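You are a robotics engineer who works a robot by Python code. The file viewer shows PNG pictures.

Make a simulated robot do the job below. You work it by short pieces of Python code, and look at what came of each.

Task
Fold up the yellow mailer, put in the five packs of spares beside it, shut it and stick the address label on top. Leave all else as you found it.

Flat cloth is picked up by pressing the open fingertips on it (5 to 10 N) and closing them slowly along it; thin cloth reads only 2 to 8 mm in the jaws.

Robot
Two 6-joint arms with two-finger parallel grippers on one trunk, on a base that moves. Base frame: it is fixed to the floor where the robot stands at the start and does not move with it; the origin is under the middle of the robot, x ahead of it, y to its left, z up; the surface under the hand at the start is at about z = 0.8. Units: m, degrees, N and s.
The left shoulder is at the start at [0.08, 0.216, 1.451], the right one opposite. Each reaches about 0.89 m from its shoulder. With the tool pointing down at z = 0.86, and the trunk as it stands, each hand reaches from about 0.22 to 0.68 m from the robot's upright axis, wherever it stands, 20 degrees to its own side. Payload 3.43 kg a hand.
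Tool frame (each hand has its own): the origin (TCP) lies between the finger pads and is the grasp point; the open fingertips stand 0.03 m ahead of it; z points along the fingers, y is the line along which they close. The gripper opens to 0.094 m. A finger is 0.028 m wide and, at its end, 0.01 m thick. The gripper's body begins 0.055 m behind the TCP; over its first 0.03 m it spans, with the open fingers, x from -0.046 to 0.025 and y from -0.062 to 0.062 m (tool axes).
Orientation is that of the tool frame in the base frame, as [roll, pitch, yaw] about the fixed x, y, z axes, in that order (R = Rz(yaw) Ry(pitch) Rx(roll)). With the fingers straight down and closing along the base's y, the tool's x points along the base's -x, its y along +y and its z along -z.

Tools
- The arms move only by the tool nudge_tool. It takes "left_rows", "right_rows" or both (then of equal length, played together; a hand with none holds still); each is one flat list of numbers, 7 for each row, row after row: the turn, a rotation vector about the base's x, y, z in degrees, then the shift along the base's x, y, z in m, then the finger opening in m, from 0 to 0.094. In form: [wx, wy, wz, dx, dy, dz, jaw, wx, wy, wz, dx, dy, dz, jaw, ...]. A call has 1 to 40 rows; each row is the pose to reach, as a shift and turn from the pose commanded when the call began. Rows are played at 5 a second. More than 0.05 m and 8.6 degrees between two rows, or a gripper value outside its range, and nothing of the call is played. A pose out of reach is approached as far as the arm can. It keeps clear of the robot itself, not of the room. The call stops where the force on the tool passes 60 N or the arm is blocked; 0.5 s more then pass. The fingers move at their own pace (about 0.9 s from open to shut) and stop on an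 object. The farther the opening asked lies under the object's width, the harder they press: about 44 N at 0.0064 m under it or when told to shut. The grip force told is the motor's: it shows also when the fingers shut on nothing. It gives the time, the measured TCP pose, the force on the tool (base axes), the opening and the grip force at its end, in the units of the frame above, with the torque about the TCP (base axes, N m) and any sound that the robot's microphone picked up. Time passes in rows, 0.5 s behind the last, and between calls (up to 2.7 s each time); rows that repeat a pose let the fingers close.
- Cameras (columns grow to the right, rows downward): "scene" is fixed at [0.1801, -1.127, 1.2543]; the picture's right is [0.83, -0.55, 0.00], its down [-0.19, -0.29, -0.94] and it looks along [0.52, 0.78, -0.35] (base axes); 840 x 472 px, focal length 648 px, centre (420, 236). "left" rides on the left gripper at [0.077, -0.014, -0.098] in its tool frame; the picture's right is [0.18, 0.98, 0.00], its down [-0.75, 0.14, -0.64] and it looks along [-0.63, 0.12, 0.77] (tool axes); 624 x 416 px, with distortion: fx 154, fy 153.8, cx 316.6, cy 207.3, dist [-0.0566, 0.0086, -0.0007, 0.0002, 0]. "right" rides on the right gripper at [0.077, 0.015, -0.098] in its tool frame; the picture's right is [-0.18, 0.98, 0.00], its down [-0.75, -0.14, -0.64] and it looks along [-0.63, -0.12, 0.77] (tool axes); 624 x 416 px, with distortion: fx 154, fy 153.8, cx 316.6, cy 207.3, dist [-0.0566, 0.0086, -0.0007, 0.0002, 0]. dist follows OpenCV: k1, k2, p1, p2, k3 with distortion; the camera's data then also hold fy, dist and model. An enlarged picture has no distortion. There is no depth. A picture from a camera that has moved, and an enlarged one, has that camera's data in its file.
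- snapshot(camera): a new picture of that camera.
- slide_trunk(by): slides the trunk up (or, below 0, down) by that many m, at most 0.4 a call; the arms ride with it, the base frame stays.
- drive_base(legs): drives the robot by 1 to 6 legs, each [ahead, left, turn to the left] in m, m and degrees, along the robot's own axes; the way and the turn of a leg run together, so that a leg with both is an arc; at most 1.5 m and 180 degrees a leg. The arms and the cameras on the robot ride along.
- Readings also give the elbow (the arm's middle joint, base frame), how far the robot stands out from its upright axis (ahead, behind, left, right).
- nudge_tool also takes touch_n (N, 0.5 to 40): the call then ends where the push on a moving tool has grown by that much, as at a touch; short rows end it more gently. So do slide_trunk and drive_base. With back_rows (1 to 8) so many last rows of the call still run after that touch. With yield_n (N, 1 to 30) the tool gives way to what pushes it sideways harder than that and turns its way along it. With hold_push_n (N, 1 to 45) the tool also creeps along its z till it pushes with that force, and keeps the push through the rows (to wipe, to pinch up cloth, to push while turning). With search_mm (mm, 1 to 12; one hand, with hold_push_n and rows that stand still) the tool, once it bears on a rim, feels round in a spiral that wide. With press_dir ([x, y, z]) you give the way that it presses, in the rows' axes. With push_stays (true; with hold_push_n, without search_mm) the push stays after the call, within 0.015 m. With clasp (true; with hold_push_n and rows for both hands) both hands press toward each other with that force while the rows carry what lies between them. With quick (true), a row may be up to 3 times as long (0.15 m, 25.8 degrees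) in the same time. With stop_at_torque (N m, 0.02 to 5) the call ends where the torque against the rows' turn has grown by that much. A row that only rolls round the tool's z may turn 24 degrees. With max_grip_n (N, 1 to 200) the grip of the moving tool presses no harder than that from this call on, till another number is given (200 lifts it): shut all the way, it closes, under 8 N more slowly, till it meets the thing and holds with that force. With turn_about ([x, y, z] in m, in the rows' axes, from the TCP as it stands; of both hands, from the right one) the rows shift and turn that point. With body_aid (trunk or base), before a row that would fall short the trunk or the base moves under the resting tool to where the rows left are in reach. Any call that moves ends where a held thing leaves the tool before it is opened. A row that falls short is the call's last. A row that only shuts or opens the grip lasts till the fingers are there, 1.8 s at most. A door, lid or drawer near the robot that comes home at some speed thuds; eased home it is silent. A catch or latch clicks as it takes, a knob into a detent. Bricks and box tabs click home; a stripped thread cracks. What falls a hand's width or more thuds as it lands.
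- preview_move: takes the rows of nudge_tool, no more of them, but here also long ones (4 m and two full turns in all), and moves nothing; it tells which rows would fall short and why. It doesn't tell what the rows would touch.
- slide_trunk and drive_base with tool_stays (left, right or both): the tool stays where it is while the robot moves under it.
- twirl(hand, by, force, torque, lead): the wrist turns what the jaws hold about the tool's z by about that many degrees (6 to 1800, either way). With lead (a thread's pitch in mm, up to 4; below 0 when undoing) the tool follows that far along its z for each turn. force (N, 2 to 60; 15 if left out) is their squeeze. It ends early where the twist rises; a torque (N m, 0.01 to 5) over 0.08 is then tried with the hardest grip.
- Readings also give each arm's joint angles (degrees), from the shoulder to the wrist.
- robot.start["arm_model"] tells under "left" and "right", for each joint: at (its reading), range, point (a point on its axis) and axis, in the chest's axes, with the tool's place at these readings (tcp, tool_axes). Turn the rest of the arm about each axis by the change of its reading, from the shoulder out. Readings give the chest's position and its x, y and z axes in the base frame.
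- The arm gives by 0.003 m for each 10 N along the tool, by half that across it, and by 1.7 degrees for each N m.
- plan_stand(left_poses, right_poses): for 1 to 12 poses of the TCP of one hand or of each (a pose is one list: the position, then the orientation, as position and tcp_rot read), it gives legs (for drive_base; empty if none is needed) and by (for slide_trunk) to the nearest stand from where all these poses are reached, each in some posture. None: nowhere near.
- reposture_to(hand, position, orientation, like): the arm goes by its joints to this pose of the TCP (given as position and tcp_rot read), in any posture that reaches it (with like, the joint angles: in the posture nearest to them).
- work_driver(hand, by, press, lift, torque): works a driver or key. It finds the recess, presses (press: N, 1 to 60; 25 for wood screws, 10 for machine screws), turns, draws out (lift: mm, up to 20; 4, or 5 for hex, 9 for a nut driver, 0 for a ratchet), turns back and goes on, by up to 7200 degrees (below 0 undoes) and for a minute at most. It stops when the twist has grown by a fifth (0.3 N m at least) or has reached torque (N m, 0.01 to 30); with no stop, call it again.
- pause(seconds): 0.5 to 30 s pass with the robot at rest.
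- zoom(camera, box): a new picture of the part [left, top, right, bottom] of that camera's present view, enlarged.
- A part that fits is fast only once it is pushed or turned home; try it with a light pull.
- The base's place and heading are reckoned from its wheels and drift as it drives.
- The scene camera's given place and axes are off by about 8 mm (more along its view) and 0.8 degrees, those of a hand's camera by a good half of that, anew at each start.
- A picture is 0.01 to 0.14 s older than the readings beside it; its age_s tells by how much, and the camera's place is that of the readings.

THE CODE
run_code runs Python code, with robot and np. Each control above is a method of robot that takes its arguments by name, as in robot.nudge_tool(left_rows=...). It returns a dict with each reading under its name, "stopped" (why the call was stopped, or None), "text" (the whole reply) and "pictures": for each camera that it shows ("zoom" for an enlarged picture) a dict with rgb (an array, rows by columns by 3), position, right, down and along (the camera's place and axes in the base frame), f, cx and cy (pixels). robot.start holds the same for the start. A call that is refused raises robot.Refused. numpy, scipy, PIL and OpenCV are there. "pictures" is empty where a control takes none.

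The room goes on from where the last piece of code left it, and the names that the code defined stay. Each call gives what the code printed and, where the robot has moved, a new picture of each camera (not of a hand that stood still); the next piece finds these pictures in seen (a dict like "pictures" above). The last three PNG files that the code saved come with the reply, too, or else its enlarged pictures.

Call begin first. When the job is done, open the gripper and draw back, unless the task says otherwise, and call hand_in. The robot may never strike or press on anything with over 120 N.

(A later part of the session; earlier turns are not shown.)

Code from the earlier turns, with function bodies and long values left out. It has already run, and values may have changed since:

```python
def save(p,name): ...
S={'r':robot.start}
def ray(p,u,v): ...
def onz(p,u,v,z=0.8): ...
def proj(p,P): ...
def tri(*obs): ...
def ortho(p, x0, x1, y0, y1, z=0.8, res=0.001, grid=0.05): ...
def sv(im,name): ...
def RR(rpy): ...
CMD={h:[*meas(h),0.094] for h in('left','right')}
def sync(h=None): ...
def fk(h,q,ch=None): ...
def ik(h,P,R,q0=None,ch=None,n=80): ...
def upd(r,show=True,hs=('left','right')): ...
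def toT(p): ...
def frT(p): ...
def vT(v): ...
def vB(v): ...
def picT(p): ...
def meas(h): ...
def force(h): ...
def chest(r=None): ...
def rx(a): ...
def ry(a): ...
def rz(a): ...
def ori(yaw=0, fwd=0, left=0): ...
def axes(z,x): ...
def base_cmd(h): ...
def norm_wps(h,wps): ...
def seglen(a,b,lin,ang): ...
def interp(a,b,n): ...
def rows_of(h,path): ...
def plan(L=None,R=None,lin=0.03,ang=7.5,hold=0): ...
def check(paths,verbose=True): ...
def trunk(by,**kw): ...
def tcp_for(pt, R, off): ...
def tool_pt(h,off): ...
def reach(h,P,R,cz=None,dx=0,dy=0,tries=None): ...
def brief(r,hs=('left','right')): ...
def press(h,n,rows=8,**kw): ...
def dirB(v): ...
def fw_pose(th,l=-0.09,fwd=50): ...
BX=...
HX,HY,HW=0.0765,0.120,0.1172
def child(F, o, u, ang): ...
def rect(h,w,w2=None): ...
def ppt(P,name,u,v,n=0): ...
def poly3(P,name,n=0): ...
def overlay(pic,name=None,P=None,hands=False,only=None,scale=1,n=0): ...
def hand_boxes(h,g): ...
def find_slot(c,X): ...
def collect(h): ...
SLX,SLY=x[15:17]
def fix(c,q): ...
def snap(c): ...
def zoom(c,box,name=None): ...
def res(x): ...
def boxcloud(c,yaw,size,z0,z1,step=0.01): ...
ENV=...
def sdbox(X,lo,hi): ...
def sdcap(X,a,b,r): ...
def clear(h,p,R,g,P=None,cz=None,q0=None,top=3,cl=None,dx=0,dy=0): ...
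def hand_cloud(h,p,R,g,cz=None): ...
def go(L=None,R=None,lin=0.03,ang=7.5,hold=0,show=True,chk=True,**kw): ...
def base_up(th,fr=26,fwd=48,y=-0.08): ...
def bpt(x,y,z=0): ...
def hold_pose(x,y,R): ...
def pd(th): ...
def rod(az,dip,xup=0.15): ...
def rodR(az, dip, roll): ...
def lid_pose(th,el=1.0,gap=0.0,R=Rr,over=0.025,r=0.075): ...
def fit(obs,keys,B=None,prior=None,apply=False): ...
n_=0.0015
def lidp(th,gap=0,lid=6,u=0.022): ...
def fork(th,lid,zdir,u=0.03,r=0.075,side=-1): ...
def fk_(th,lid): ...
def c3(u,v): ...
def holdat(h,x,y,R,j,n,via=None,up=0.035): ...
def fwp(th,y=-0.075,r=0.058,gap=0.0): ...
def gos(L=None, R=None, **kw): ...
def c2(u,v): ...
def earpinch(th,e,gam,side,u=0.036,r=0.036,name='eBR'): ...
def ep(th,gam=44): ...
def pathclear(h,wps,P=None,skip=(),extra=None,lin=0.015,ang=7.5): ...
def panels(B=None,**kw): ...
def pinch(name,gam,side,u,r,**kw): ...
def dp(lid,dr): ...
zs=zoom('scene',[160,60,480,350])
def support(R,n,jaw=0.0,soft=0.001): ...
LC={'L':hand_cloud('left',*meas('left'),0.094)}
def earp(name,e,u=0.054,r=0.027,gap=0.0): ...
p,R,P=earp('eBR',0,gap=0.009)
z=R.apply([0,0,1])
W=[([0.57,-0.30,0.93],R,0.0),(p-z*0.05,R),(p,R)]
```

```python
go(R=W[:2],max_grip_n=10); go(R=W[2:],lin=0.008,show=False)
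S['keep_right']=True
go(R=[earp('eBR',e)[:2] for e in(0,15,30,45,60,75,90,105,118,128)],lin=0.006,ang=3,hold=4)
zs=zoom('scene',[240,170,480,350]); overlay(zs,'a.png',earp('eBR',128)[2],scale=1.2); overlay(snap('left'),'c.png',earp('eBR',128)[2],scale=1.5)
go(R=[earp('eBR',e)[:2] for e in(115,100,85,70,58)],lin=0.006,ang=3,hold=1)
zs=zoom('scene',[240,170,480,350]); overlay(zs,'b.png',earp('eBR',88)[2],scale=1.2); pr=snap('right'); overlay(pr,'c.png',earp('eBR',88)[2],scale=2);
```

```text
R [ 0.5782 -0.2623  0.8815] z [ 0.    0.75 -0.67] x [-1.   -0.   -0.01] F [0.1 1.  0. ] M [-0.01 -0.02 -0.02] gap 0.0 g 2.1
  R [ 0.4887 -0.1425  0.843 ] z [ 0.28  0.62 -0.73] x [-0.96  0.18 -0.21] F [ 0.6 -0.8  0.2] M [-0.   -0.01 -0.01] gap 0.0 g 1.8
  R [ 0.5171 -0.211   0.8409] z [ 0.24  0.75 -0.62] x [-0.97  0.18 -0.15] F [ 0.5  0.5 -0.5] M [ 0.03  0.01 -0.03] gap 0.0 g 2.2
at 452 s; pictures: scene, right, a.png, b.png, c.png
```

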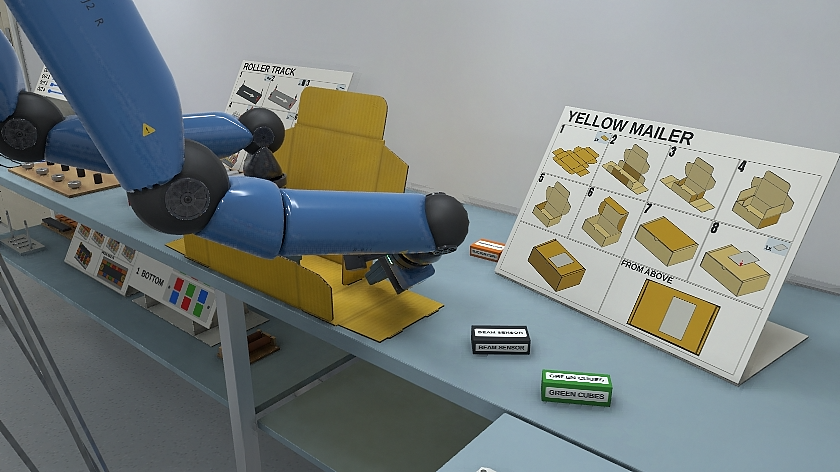

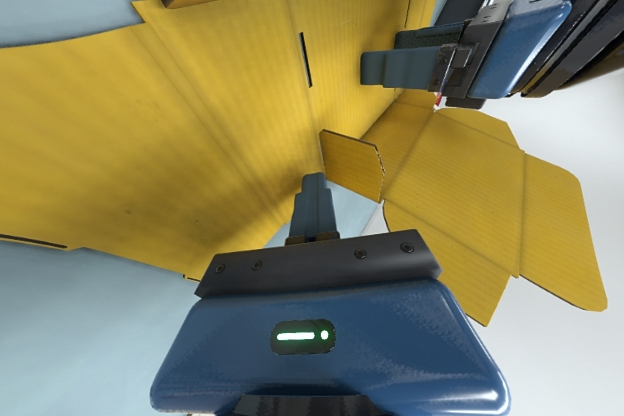

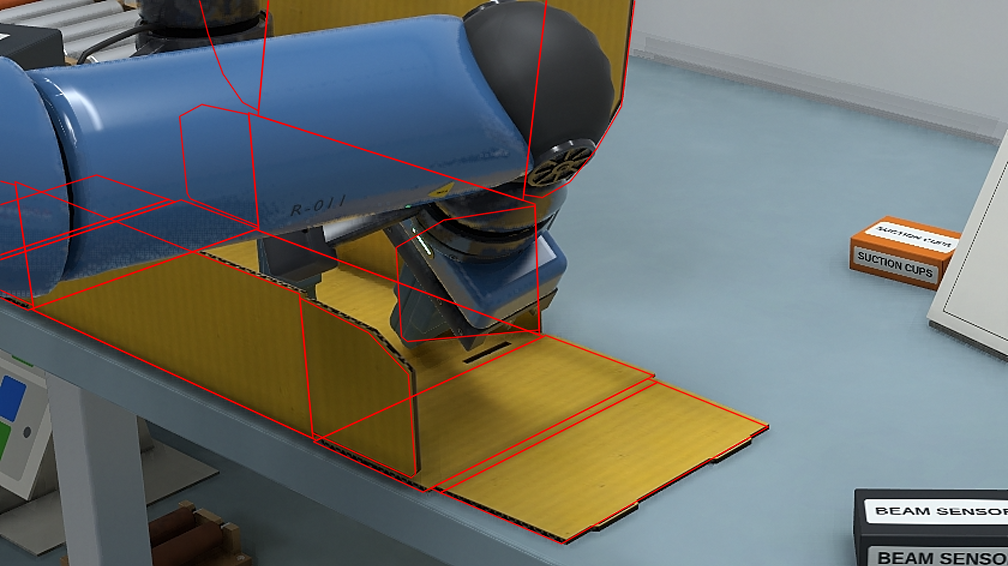

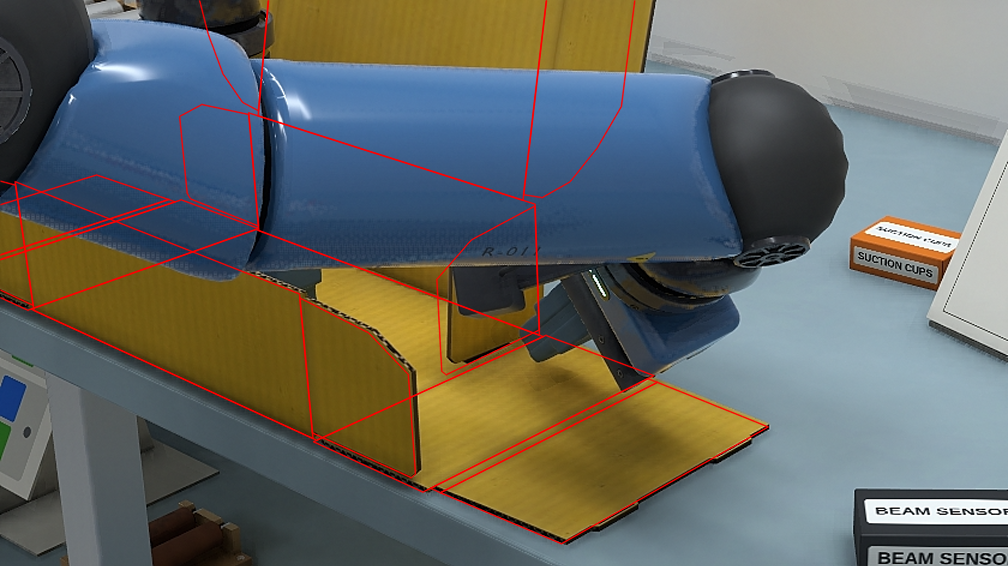

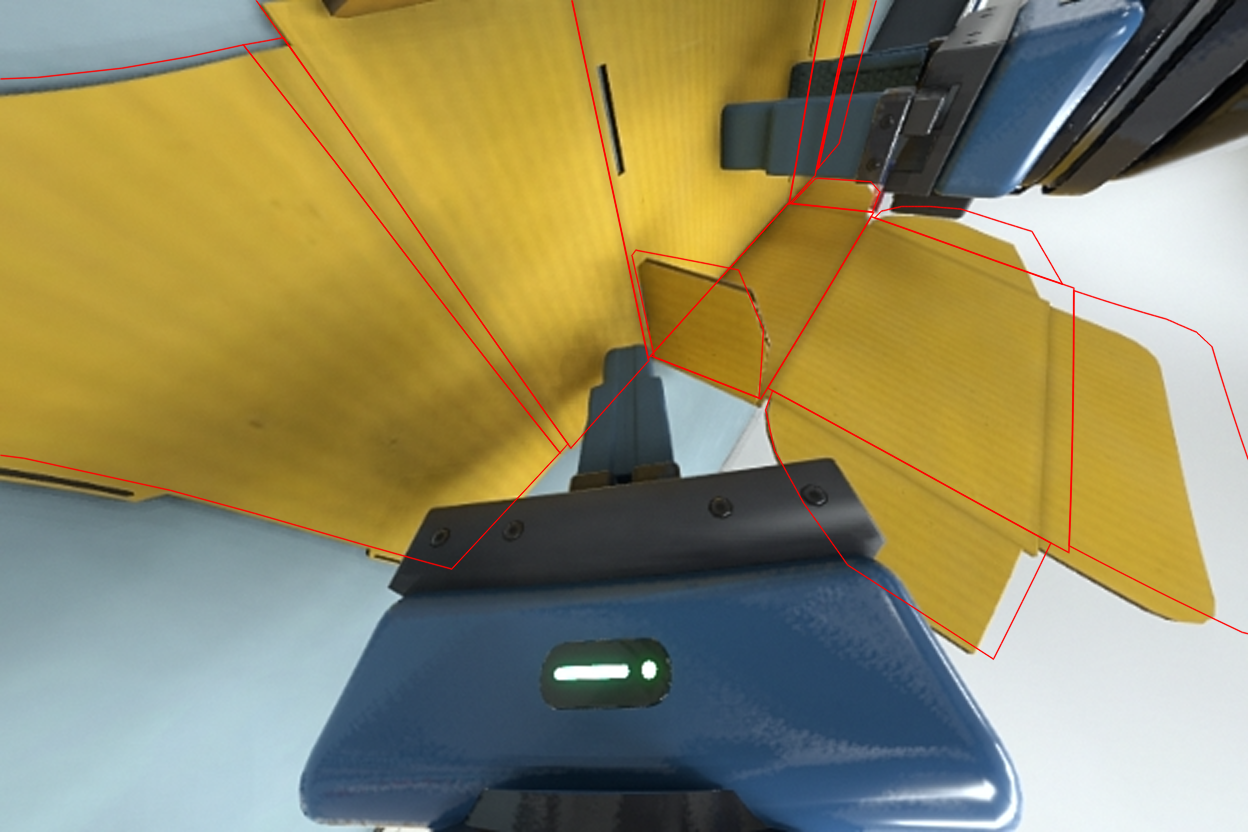

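```python
D=fit([(pr,'eBR',(0.072,0.006,0),c2(646,261)),(pr,'eBR',(0.072,0.056,0),c2(752,291)),(pr,'back',(0.074,-HW,0),c2(760,405)),(pr,'lid',(0.149,-0.1085,0),c2(1035,555)),(pr,'lid',(0.149,0.1085,0),c2(1050,303)),(pr,'dR',(0.066,0.119,0),c2(971,653)),(pr,'base',(-SLX,-SLY,n_),c2(612,118)),(zs,'eBR',(0.072,0.006,0),(450/1.2,358/1.2)),(zs,'iR',(0.073,0.0712,n_),(768/1.2,425/1.2)),(zs,'iR',(0.073,-0.0712,n_),(566/1.2,540/1.2))],['back','lid','eBR','dR','cx','cy','yaw'],B=dict(BX,eBR=88),apply=True)
S['keep_right']=False
p,R,P=earp('eFR',0,gap=0.01); p0,R0_=meas('right')
W=[(p0+[-0.01,-0.03,0.09],None),([0.42,-0.24,0.94],R),(p+[-0.005,0,0.085],R),(p,R)]
if pathclear('right',W)>3:
    go(R=W,lin=0.02,show=False)
    S['keep_right']=True
    go(R=[earp('eFR',e)[:2] for e in(0,15,30,45,60,75,90,105,118,127)],lin=0.006,ang=3,hold=4)
    go(R=[earp('eFR',e)[:2] for e in(115,100,85,70,58)],lin=0.006,ang=3,hold=1)
    S['keep_right']=False
    go(R=[(meas('right')[0]+[0,-0.02,0.03],None),([0.46,-0.27,0.93],ori(40,10,20))])
    zs=zoom('scene',[240,170,480,350]); overlay(zs,'b.png',earp('eFR',88)[2],scale=1.2); pr=snap('right'); overlay(pr,'c.png',earp('eFR',88)[2],scale=2);
```

```text
{'back': 83.7, 'lid': -8.8, 'eBR': 85.0, 'dR': 10.3, 'cx': 0.4768, 'cy': -0.0328, 'yaw': 0.5} err mm [1.2 1.3 1.2 1.  0.9 0.2 0.8 1.2 1.1 1.1]
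  path 25 ikerr 0 {'f': (11, 'eFR', 23), 'F': (15, 'eFR', 24), 'body': (33, 'dR', 0), 'cam': (49, 'eFR', 0), 'bbox': (66, 'eFR', 24)}
  R [ 0.4584 -0.139   0.8547] z [-0.    0.36 -0.93] x [-1.   -0.01 -0.  ] F [ 0.9 -0.4 -0.6] M [ 0.01 -0.    0.  ] gap 0.0 g 2.9
  R [ 0.4264 -0.1972  0.8542] z [ 0.17  0.25 -0.95] x [-0.99  0.04 -0.16] F [ 0.4 -0.   0.1] M [ 0.01 -0.03  0.  ] gap 0.0 g 1.9
  R [ 0.46   -0.27    0.9299] z [ 0.17  0.34 -0.92] x [-0.75 -0.56 -0.35] F [-1.2  0.5  0.6] M [-0.01  0.   -0.02] gap 0.0 g 2.6
at 468 s; pictures: scene, right, b.png, c.png
```

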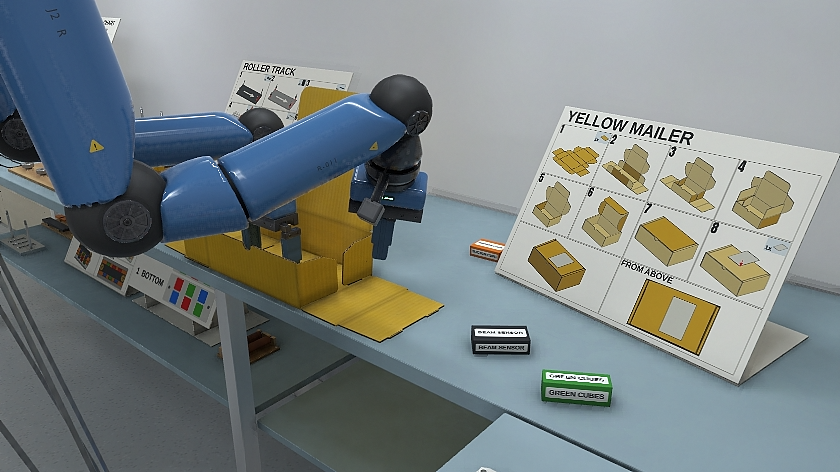

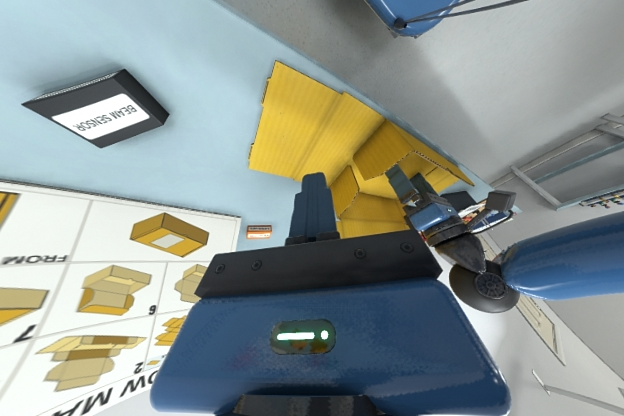

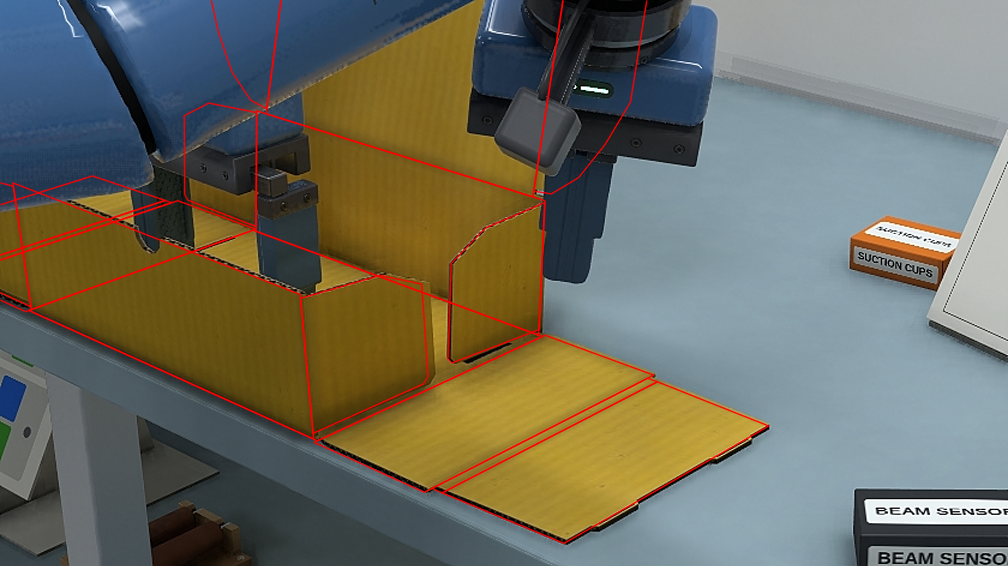

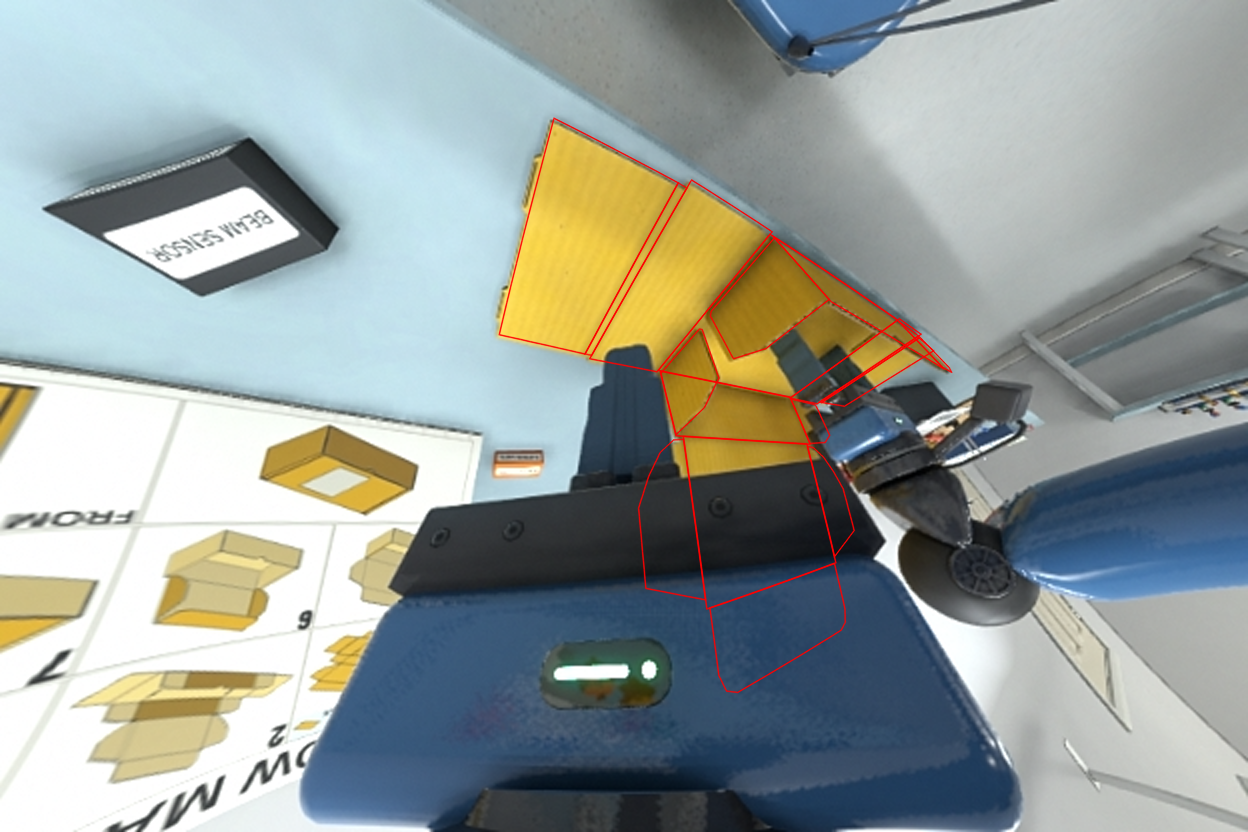

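```python
BX['eFR']=85
pl_=meas('left')[0]
go(L=[(pl_+[0,0,0.004],None),(pl_+[0,0,0.10],None),([0.44,0.15,0.97],ori(0,15,-15),0.0)],lin=0.02,max_grip_n=10)
hp,Rh=hold_pose(-0.012,-0.03,ori(0))
WR=[([0.45,-0.2,0.955],ori(10,12,5),0.08),(hp+[-0.005,0,0.11],ori(0,8)),(hp+[0,0,0.07],Rh),(hp,Rh)]
if pathclear('right',WR,skip=('base',))>2: holdat('right',-0.012,-0.03,ori(0),0.08,25,via=WR[:3])
LC={'R':hand_cloud('right',*meas('right'),0.08)}
for nm in('eBL','eFL'):
    for e in(0,30,60,90,110,128):
        p,R,P=earp(nm,e); print(nm,e,clear('left',p,R,0,P,top=5),clear('left',p,R,0,cl=LC,top=1)[2])
overlay(snap('left'),'a.png',scale=2);
```

```text
L [0.4399 0.1509 0.9647] z [ 0.26 -0.25 -0.93] x [-0.97 -0.06 -0.25] F [-0.4  0.7  0.2] M [-0.02  0.05  0.02] gap 0.0607 g 0.1
  path 24 ikerr 0 {'f': (3, 'table', 23), 'F': (28, 'table', 23), 'body': (37, 'eBR', 23), 'bbox': (38, 'lid', 23)}
  R [ 0.4654 -0.0626  0.832 ] z [-0.  0. -1.] x [-1. -0.  0.] F [-3.3 -2.7 26. ] M [-0.06  0.03  0.03] gap 0.08 g 0.1
eBL 0 (np.float64(0.0), [12, 30, 0, 42, 47, -86, -21], {'F': (-4, 'eBL'), 'f': (-2, 'eBL'), 'house': (3, 'disp'), 'wr': (10, 'disp'), 'cam': (27, 'disp')}) {'house': (3, 'disp')}
eBL 30 (np.float64(0.0001), [13, 17, 0, 62, 49, -85, -16], {'house': (-6, 'disp'), 'f': (2, 'eBL'), 'F': (3, 'eBL'), 'wr': (5, 'disp'), 'body': (23, 'disp')}) {'house': (-6, 'disp')}
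eBL 60 (np.float64(0.0001), [12, 8, 0, 74, 52, -80, -13], {'house': (1, 'disp'), 'f': (4, 'eBL'), 'wr': (5, 'disp'), 'F': (9, 'eBL'), 'body': (31, 'disp')}) {'house': (1, 'disp')}
eBL 90 (np.float64(0.0), [6, 3, 0, 83, 48, -73, -8], {'f': (3, 'eBL'), 'F': (14, 'eBL'), 'cam': (22, 'eFL'), 'house': (28, 'disp'), 'wr': (34, 'disp')}) {'f': (20, 'table')}
eBL 110 (np.float64(0.0001), [1, -1, 0, 87, 44, -71, -3], {'f': (2, 'eBL'), 'F': (16, 'eBL'), 'cam': (16, 'eFL'), 'house': (34, 'eFL'), 'body': (38, 'eFL')}) {'f': (14, 'table')}
eBL 128 (np.float64(0.0001), [-2, 1, 0, 87, 40, -70, 0], {'f': (3, 'eBL'), 'cam': (15, 'eFL'), 'F': (16, 'eBL'), 'bbox': (37, 'dL'), 'house': (39, 'eFL')}) {'f': (14, 'table')}
eFL 0 (np.float64(0.0), [-13, -16, 0, 113, 1, -82, 15], {'f': (1, 'eFL'), 'F': (5, 'eFL'), 'body': (43, 'front'), 'bbox': (65, 'eFL'), 'house': (72, 'front')}) {'f': (26, 'table')}
eFL 30 (np.float64(0.0), [-7, -11, 0, 108, 8, -84, 9], {'F': (3, 'eFL'), 'f': (4, 'eFL'), 'body': (43, 'eFL'), 'bbox': (67, 'eFL'), 'house': (71, 'front')}) {'f': (20, 'table')}
eFL 60 (np.float64(0.0), [-6, -7, 0, 104, 13, -85, 9], {'f': (3, 'eFL'), 'F': (3, 'eFL'), 'body': (38, 'front'), 'house': (68, 'front'), 'bbox': (69, 'eFL')}) {'f': (19, 'table')}
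eFL 90 (np.float64(0.0001), [-8, 1, 0, 96, 17, -88, 10], {'f': (1, 'eFL'), 'F': (3, 'eFL'), 'body': (40, 'eFL'), 'bbox': (59, 'dL'), 'cam': (64, 'front')}) {'f': (22, 'table')}
eFL 110 (np.float64(0.0), [-9, 4, 0, 92, 19, -90, 11], {'f': (3, 'eFL'), 'F': (3, 'eFL'), 'body': (41, 'eFL'), 'bbox': (46, 'dL'), 'cam': (61, 'front')}) {'f': (22, 'table')}
eFL 128 (np.float64(0.0), [-10, 4, 0, 91, 21, -91, 12], {'f': (3, 'eFL'), 'F': (3, 'eFL'), 'body': (39, 'eFL'), 'bbox': (47, 'dL'), 'cam': (57, 'front')}) {'f': (22, 'table')}
at 481 s; pictures: scene, right, left, a.png
```

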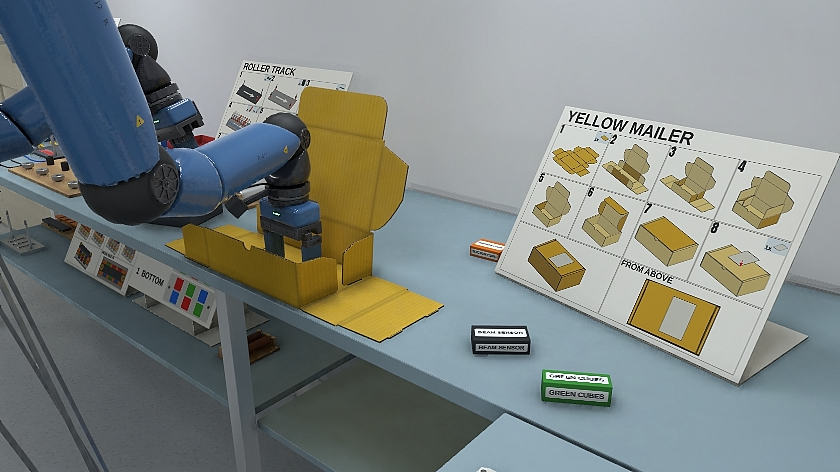

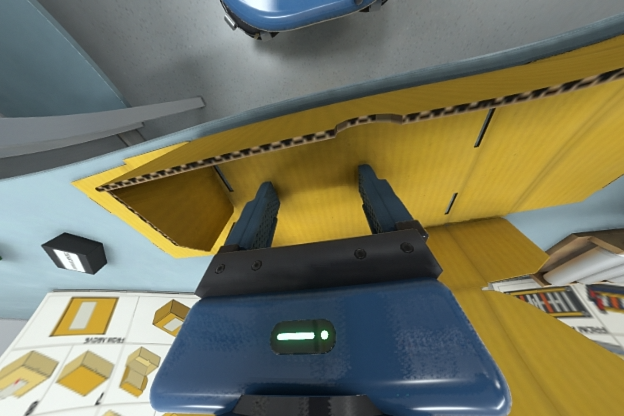

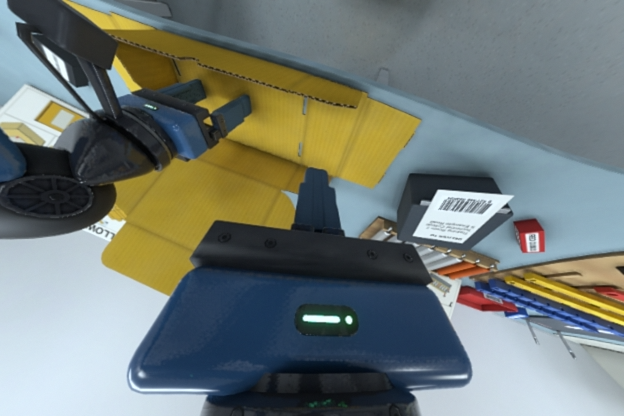

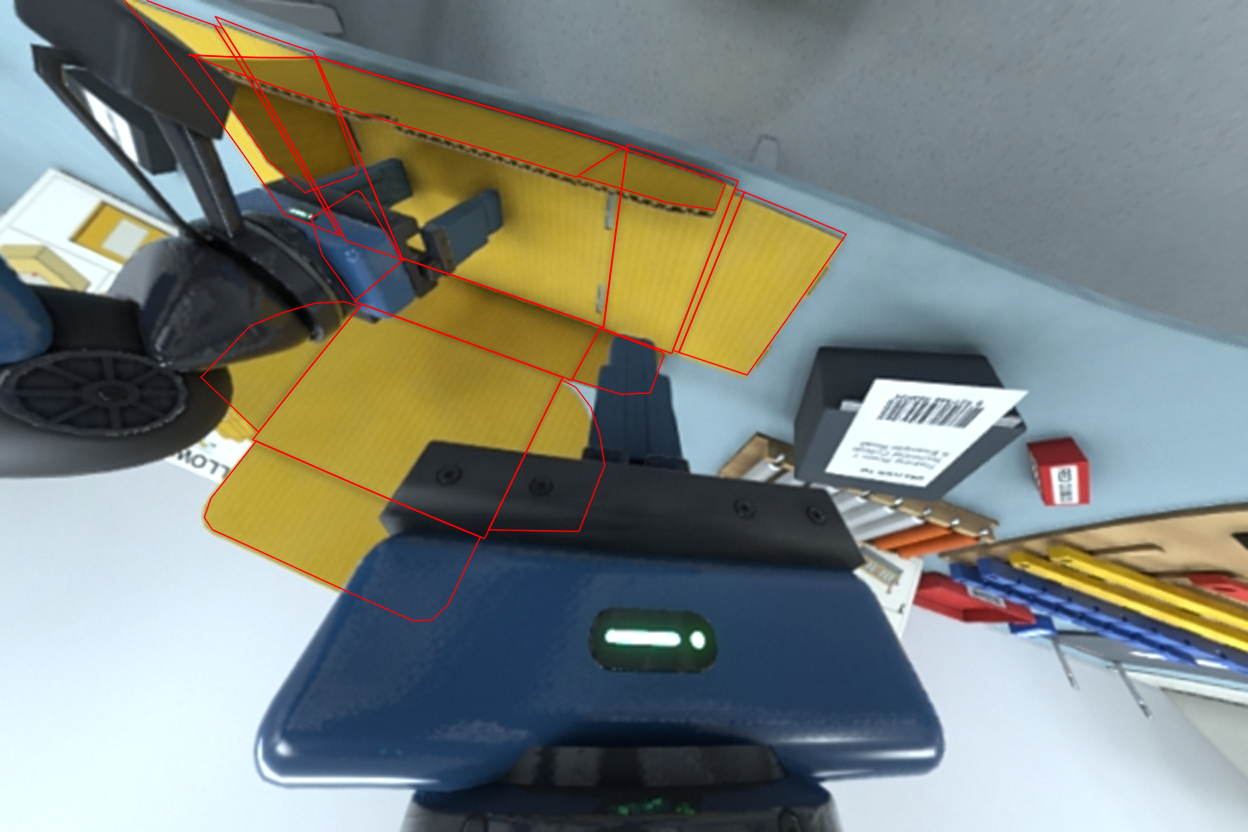

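```python
zd=zoom('scene',[100,140,300,250])
for nm,b,t in(('right',(517,309),(500,172)),('left',(181,353),(161,215)),('near',(388,377),(357,238))):
    B_=onz(zd,*b,0.80); o,v=ray(zd,*t); s_=np.linalg.norm((B_-o)[:2])/np.linalg.norm(v[:2]); print(nm,B_,o+v*s_)
za=zoom('left',[385,160,535,260],'a.png')
sv(ortho(za,0.40,0.64,0.22,0.48,z=0.868,res=0.0004),'b.png')
```

```text
right [0.5882 0.3289 0.8   ] [0.588  0.329  0.8726]
left [0.4444 0.3985 0.8   ] [0.4457 0.3979 0.8702]
near [0.4909 0.2896 0.8   ] [0.4865 0.292  0.87  ]
at 481 s; pictures: a.png, b.png
```

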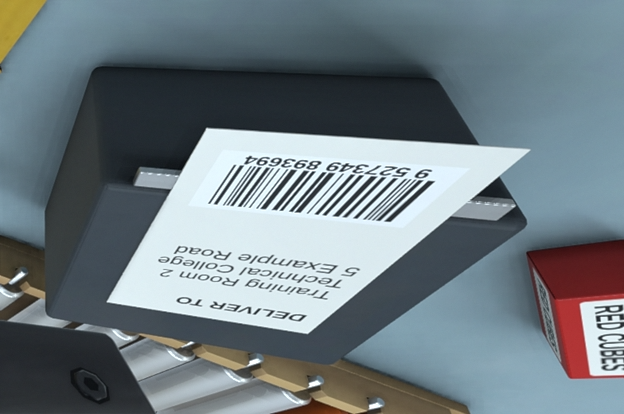

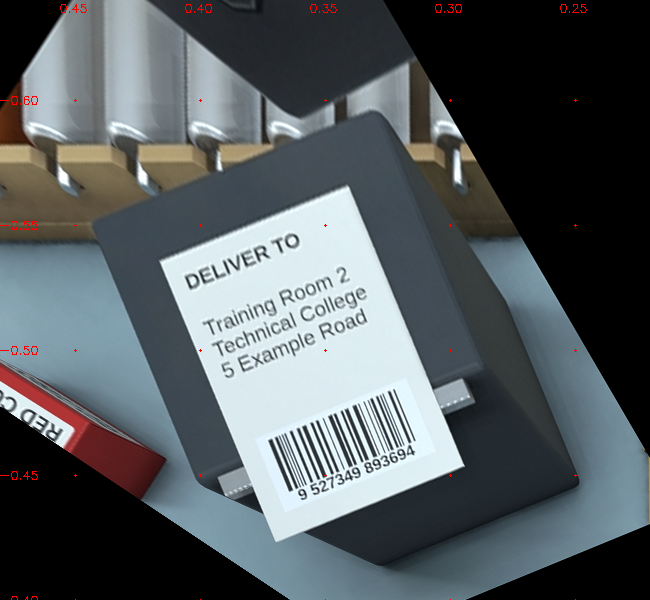

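```python
ENV['disp']=boxcloud((0.509,0.353),21,(0.112,0.124),0.8,0.879); ENV['label']=boxcloud((0.492,0.352),21,(0.122,0.082),0.874,0.881)
def earp(name,e,u=0.054,r=0.027,gap=0.0):
    s=1 if name[2]=='L' else -1; back=name[1]=='B'
    if back: R=ori(0,np.interp(e,[0,60,90,130],[-3,12,18,16]),-s*np.interp(e,[0,60,90,130],[41,42,42,40]))
    else: R=ori(0,np.interp(e,[0,60,130],[14,10,0]),-s*np.interp(e,[0,60,130],[5,15,22]))
    R=rz(BX['yaw'])*R; P=panels(**{name:e}); n=P[name][0][:3,2]; sg=1 if P[name][1][:,1].max()>0.01 else -1
    return tcp_for(ppt(P,name,u,sg*r,-0.0015-gap),R,support(R,n)),R,P
for e in(0,30,45,60,75,90,110,128):
    p,R,P=earp('eBL',e); print(e,clear('left',p,R,0,P,top=5))
p,R,P=earp('eBL',-2,gap=0.012); z=R.apply([0,0,1])
W=[([0.50,0.225,0.94],R,0.0),(p-z*0.08,R),(p,R)]
pathclear('left',W)
```

```text
0 (np.float64(0.0), [9, 30, 0, 46, 40, -88, -16], {'F': (-2, 'eBL'), 'f': (-1, 'eBL'), 'body': (23, 'dL'), 'house': (28, 'disp'), 'wr': (38, 'disp')})
30 (np.float64(0.0), [10, 17, 0, 66, 42, -87, -12], {'f': (2, 'eBL'), 'F': (3, 'eBL'), 'house': (18, 'disp'), 'body': (21, 'dL'), 'wr': (31, 'disp')})
45 (np.float64(0.0), [10, 12, 0, 73, 43, -84, -10], {'f': (3, 'eBL'), 'F': (5, 'eBL'), 'body': (18, 'dL'), 'house': (18, 'disp'), 'wr': (32, 'disp')})
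60 (np.float64(0.0), [9, 8, 0, 79, 43, -81, -8], {'f': (4, 'eBL'), 'F': (8, 'eBL'), 'body': (24, 'dL'), 'house': (27, 'disp'), 'wr': (38, 'disp')})
75 (np.float64(0.0), [7, 5, 0, 83, 43, -77, -7], {'f': (4, 'eBL'), 'F': (11, 'eBL'), 'body': (33, 'dL'), 'cam': (34, 'eFL'), 'house': (37, 'disp')})
90 (np.float64(0.0002), [5, 2, 0, 85, 43, -73, -5], {'f': (3, 'eBL'), 'F': (13, 'eBL'), 'cam': (24, 'eFL'), 'bbox': (36, 'dL'), 'body': (38, 'dL')})
110 (np.float64(0.0001), [1, -1, 0, 88, 42, -71, -2], {'f': (2, 'eBL'), 'F': (15, 'eBL'), 'cam': (17, 'eFL'), 'house': (35, 'eFL'), 'body': (38, 'eFL')})
128 (np.float64(0.0001), [-2, 1, 0, 87, 40, -70, 1], {'f': (3, 'eBL'), 'cam': (15, 'eFL'), 'F': (16, 'eBL'), 'bbox': (37, 'dL'), 'house': (39, 'eFL')})
  path 20 ikerr 0.0002 {'F': (9, 'eBL', 19), 'f': (10, 'eBL', 17), 'body': (21, 'dL', 19), 'house': (33, 'disp', 17), 'bbox': (101, 'dL', 3)}
at 481 s; pictures: none, as the robot has not moved
```

```python
go(L=W[:2],show=False); go(L=W[2:],lin=0.01,show=False)
S['keep_left']=True
go(L=[earp('eBL',e)[:2] for e in(0,15,30,45,60,75,90,105,118,129)],lin=0.006,ang=3,hold=4)
go(L=[earp('eBL',e)[:2] for e in(115,100,85,70,62)],lin=0.006,ang=3,hold=1)
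S['keep_left']=False
BX['eBL']=86
overlay(snap('left'),'a.png',scale=1.5)
p,R,P=earp('eFL',0,gap=0.01); p0,R0_=meas('left')
W=[(p0+[-0.01,0.01,0.09],None),([0.42,0.16,0.94],R),(p+[-0.005,0,0.085],R),(p,R)]
if pathclear('left',W)>3:
    go(L=W,lin=0.02,show=False)
    S['keep_left']=True
    go(L=[earp('eFL',e)[:2] for e in(0,15,30,45,60,75,90,105,118,128)],lin=0.006,ang=3,hold=4)
    go(L=[earp('eFL',e)[:2] for e in(115,100,85,70,58)],lin=0.006,ang=3,hold=1)
    S['keep_left']=False; BX['eFL']=86
    go(L=[(meas('left')[0]+[0,0.01,0.07],None),([0.44,0.17,0.97],ori(0,15,-15))])
    za=zoom('left',[170,40,440,220]); overlay(za,'c.png',scale=1.7)
```

```text
L [0.4936 0.0749 0.844 ] z [ 0.29 -0.62 -0.73] x [-0.96 -0.2  -0.21] F [-1.3  1.   0.8] M [ 0.    0.   -0.01] gap 0.0 g 16.6
  L [0.5189 0.1402 0.8484] z [ 0.22 -0.66 -0.72] x [-0.97 -0.15 -0.16] F [ 0.1 -0.3  0.8] M [0.   0.01 0.  ] gap 0.0 g 16.5
  path 24 ikerr 0.0001 {'f': (11, 'eFL', 22), 'F': (15, 'eFL', 23), 'body': (25, 'dL', 0), 'house': (33, 'disp', 0), 'bbox': (53, 'dL', 3)}
  L [0.4574 0.0731 0.8533] z [ 0.01 -0.37 -0.93] x [-1.   -0.01 -0.  ] F [0.7 0.3 0.7] M [ 0.02 -0.04  0.01] gap 0.0 g 16.7
  L [0.4249 0.1308 0.8538] z [ 0.18 -0.24 -0.95] x [-0.98 -0.06 -0.17] F [-0.8 -0.3  0.3] M [-0.02 -0.   -0.05] gap 0.0 g 16.5
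  L [0.44   0.1695 0.9699] z [ 0.26 -0.25 -0.93] x [-0.97 -0.07 -0.25] F [ 0.3 -0.3 -0.2] M [ 0.04 -0.   -0.01] gap 0.0 g 16.1
at 512 s; pictures: scene, left, a.png, c.png
```

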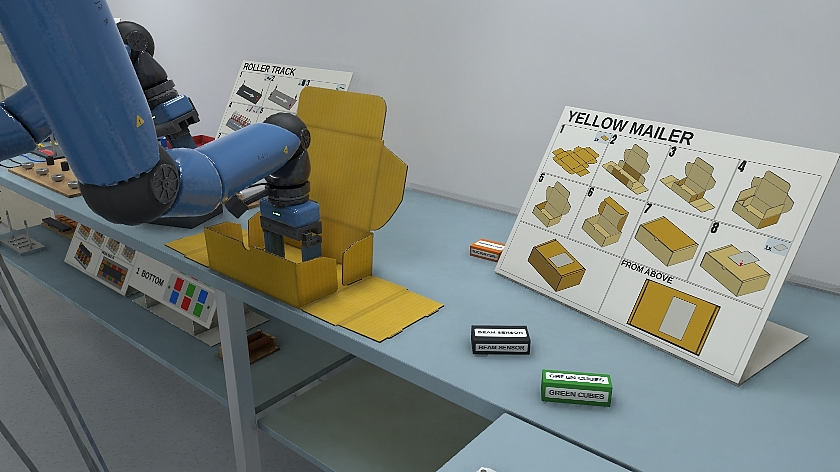

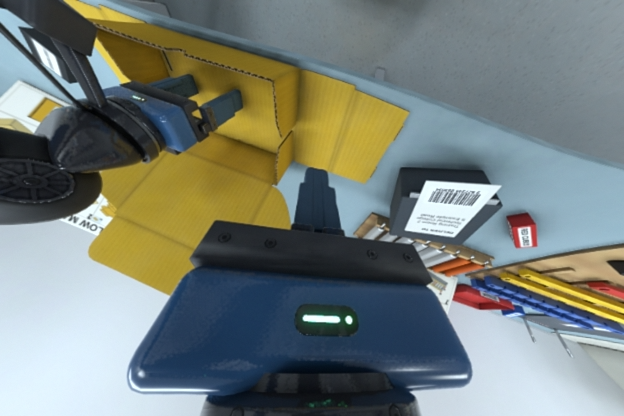

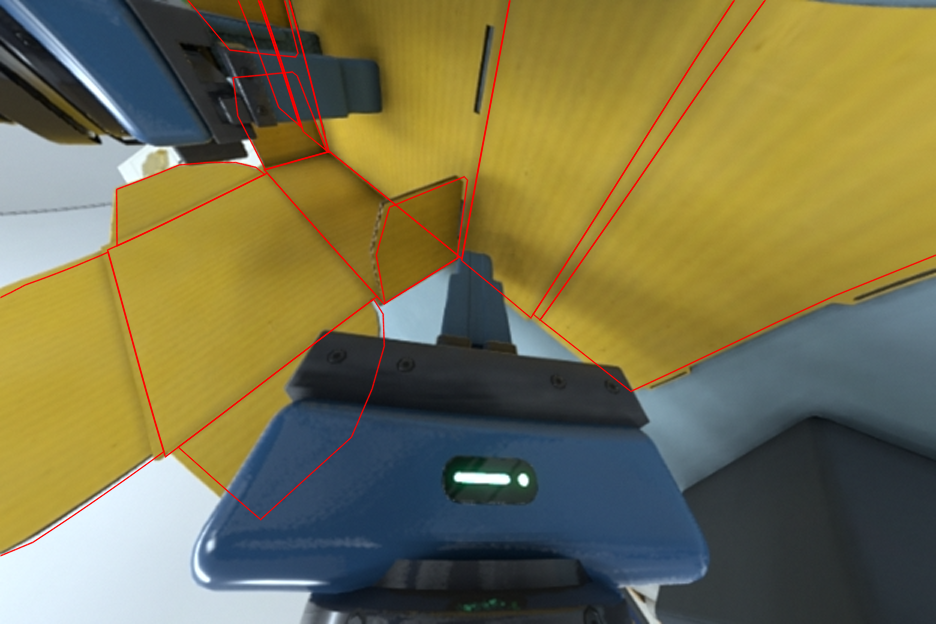

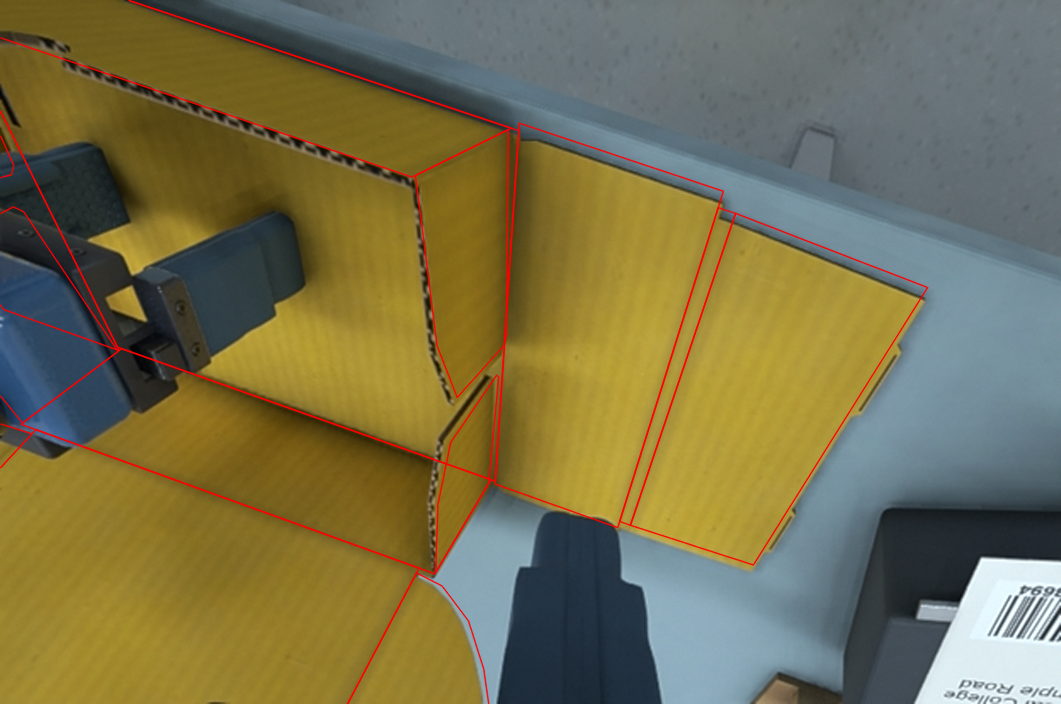

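```python
p=meas('right')[0]; R0=ori(0.5)
go(R=[(p+[0,0.02,0.004],R0)],lin=0.004,show=False)
p=CMD['right'][0].copy(); xf=BX['c'][0]-0.075+0.0145
go(R=[([xf+0.005,p[1],0.837],R0),([xf-0.040,p[1],0.837],R0)],lin=0.005,hold=1)
BX['c']=BX['c']+[-0.04,0,0]
go(R=[([BX['c'][0]+0.005,p[1],0.84],R0)],lin=0.01,show=False)
holdat('right',0.005,-0.02,R0,0.085,28,up=0.008)
za=zoom('left',[170,0,440,190],'a.png'); overlay(za,'c.png',scale=1.7); zs=zoom('scene',[120,190,460,381]); overlay(zs,'b.png',scale=1.3);
```

```text
R [ 0.3775 -0.0454  0.8367] z [ 0.  0. -1.] x [-1.   -0.01 -0.  ] F [-0.1  0.7  0.1] M [-0.01  0.01  0.  ] gap 0.08 g 0.1
  R [ 0.4427 -0.0531  0.833 ] z [ 0.  0. -1.] x [-1.   -0.01 -0.  ] F [-5.5 -5.  28.8] M [-0.04  0.22  0.03] gap 0.0852 g 0.0
at 524 s; pictures: scene, right, a.png, c.png, b.png
```

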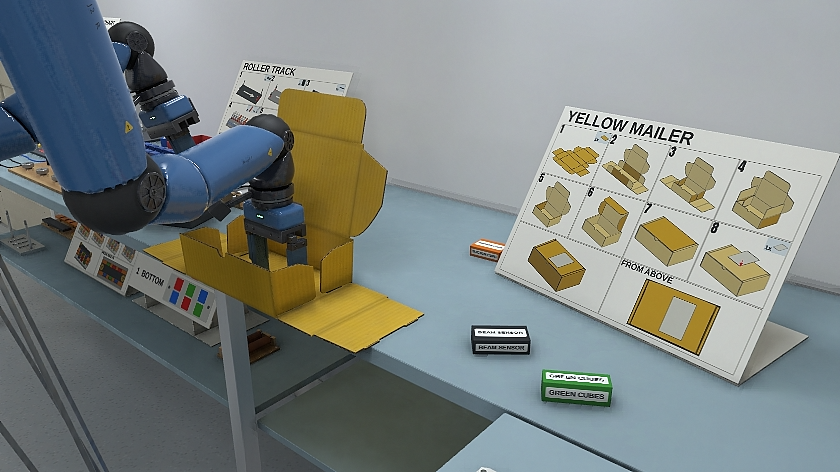

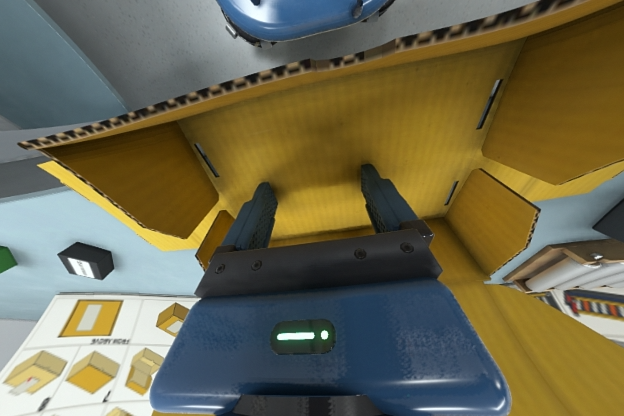

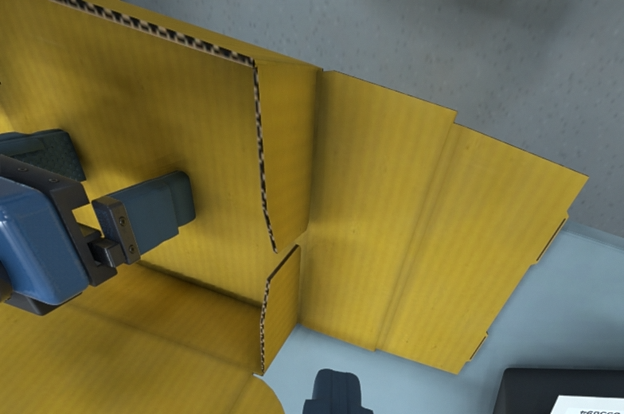

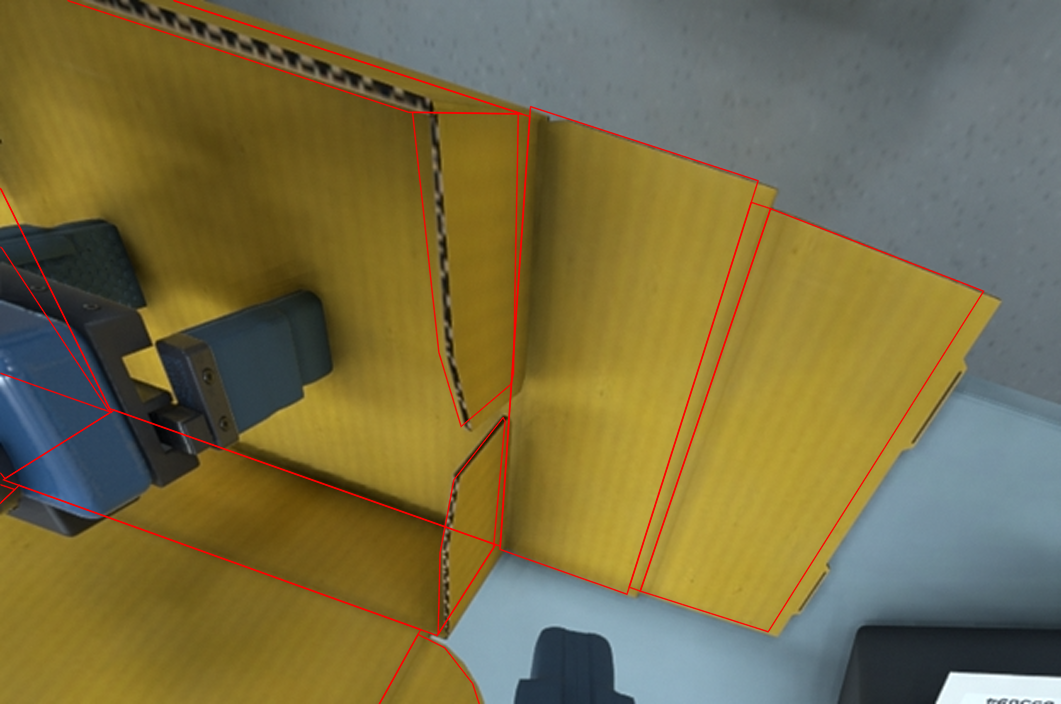

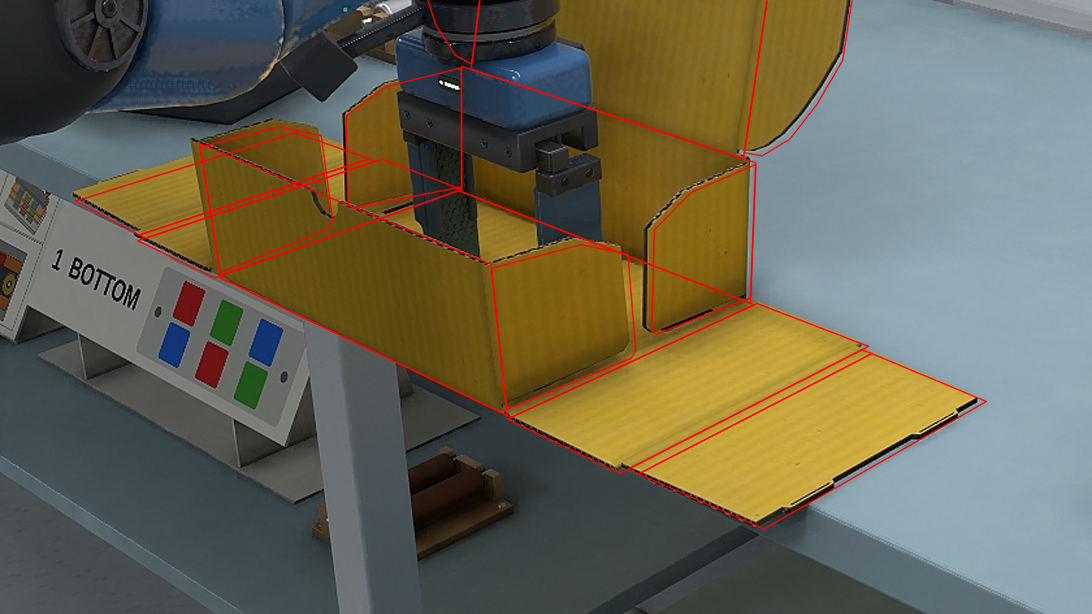

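```python
D=fit([(za,'iL',(0.073,0.0712,n_),(588,176)),(za,'iL',(0.073,-0.0712,n_),(458,374)),(za,'oL',(0.076,0.0785,n_),(457,110)),(za,'front',(0.075,-HW,0),(255,62)),(za,'eFL',(0.072,0.056,0),(275,252)),(za,'eBL',(0.072,-0.056,0),(269,280)),(za,'back',(0.074,HW,0),(262,375)),
(zs,'iR',(0.073,0.0712,n_),(977/1.3,398/1.3)),(zs,'iR',(0.073,-0.0712,n_),(756/1.3,520/1.3)),(zs,'front',(0.075,HW,0),(489/1.3,262/1.3))],['cx','cy','yaw','front','back','eFL','eBL'],apply=True)
def sidep(k,th,rho=0.058,over=0.02,gap=0.0):
    s=1 if k=='L' else -1
    R=rz(BX['yaw'])*ori(0,42,-s*np.interp(th,[0,40,90],[4,14,22])); P=panels(**{'o'+k:th}); F=P['o'+k][0]
    E=ppt(P,'o'+k,rho,s*0.0785); z=R.apply([0,0,1]); m=np.cross(z,F[:3,0]); m/=np.linalg.norm(m); n=F[:3,2]; m*=-np.sign(m@n)
    ml=R.inv().apply(m); rad=abs(ml[0])*0.014+abs(ml[1])*0.010+0.0015
    p=tcp_for(E+m*(rad+gap),R,[0,0,0.03-over])
    if z@n>0: p=p-n*max(0,(p+R.apply(support(R,n))-E)@n+0.0015+gap)
    return p,R,P
LC={'R':hand_cloud('right',*meas('right'),0.085)}
for th in(0,15,30,50,70,90):
    p,R,P=sidep('L',th); print(th,np.round(p,3),clear('left',p,R,0,P,top=5),clear('left',p,R,0,cl=LC,top=1)[2])
p,R,P=sidep('L',0,gap=0.005); z=R.apply([0,0,1])
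W=[([0.36,0.17,0.92],R),(p-z*0.04,R),(p,R)]
pathclear('left',W)
```

```text
{'cx': 0.437, 'cy': -0.0273, 'yaw': 0.6, 'front': 88.9, 'back': 84.6, 'eFL': 88.0, 'eBL': 89.4} err mm [0.8 0.7 1.2 2.1 0.  0.1 0.8 2.  0.3 2.7]
0 [0.338 0.15  0.798] (np.float64(0.0001), [-24, -31, 0, 103, -24, -35, 42], {'f': (0, 'oL'), 'F': (3, 'oL'), 'body': (26, 'eFL'), 'house': (50, 'front'), 'bbox': (56, 'front')}) {'f': (23, 'table')}
15 [0.337 0.152 0.812] (np.float64(0.0), [-20, -32, 0, 107, -15, -33, 33], {'f': (0, 'oL'), 'F': (3, 'oL'), 'body': (33, 'front'), 'house': (60, 'front'), 'bbox': (68, 'front')}) {'f': (24, 'table')}
30 [0.338 0.151 0.825] (np.float64(0.0), [-16, -33, 0, 109, -6, -33, 25], {'f': (0, 'oL'), 'F': (3, 'oL'), 'body': (29, 'iL'), 'house': (57, 'iL'), 'bbox': (57, 'iL')}) {'f': (26, 'table')}
50 [0.343 0.143 0.843] (np.float64(0.0002), [-14, -34, 0, 112, 2, -34, 20], {'F': (-1, 'oL'), 'f': (0, 'oL'), 'body': (22, 'iL'), 'bbox': (25, 'iL'), 'house': (47, 'iL')}) {'f': (34, 'table')}
70 [0.35  0.125 0.859] (np.float64(0.0001), [-17, -33, 0, 114, 2, -36, 24], {'F': (-5, 'oL'), 'f': (0, 'oL'), 'body': (15, 'iL'), 'bbox': (17, 'iL'), 'house': (40, 'iL')}) {'f': (41, 'table')}
90 [0.357 0.114 0.866] (np.float64(0.0001), [-18, -32, 0, 115, 5, -37, 24], {'f': (1, 'oL'), 'F': (4, 'oL'), 'body': (9, 'iL'), 'house': (36, 'iL'), 'bbox': (41, 'iL')}) {'f': (42, 'table')}
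  path 18 ikerr 0.0001 {'f': (5, 'oL', 16), 'F': (6, 'oL', 17), 'body': (29, 'eFL', 17), 'house': (52, 'front', 17), 'bbox': (74, 'front', 15)}
at 524 s; pictures: none, as the robot has not moved
```

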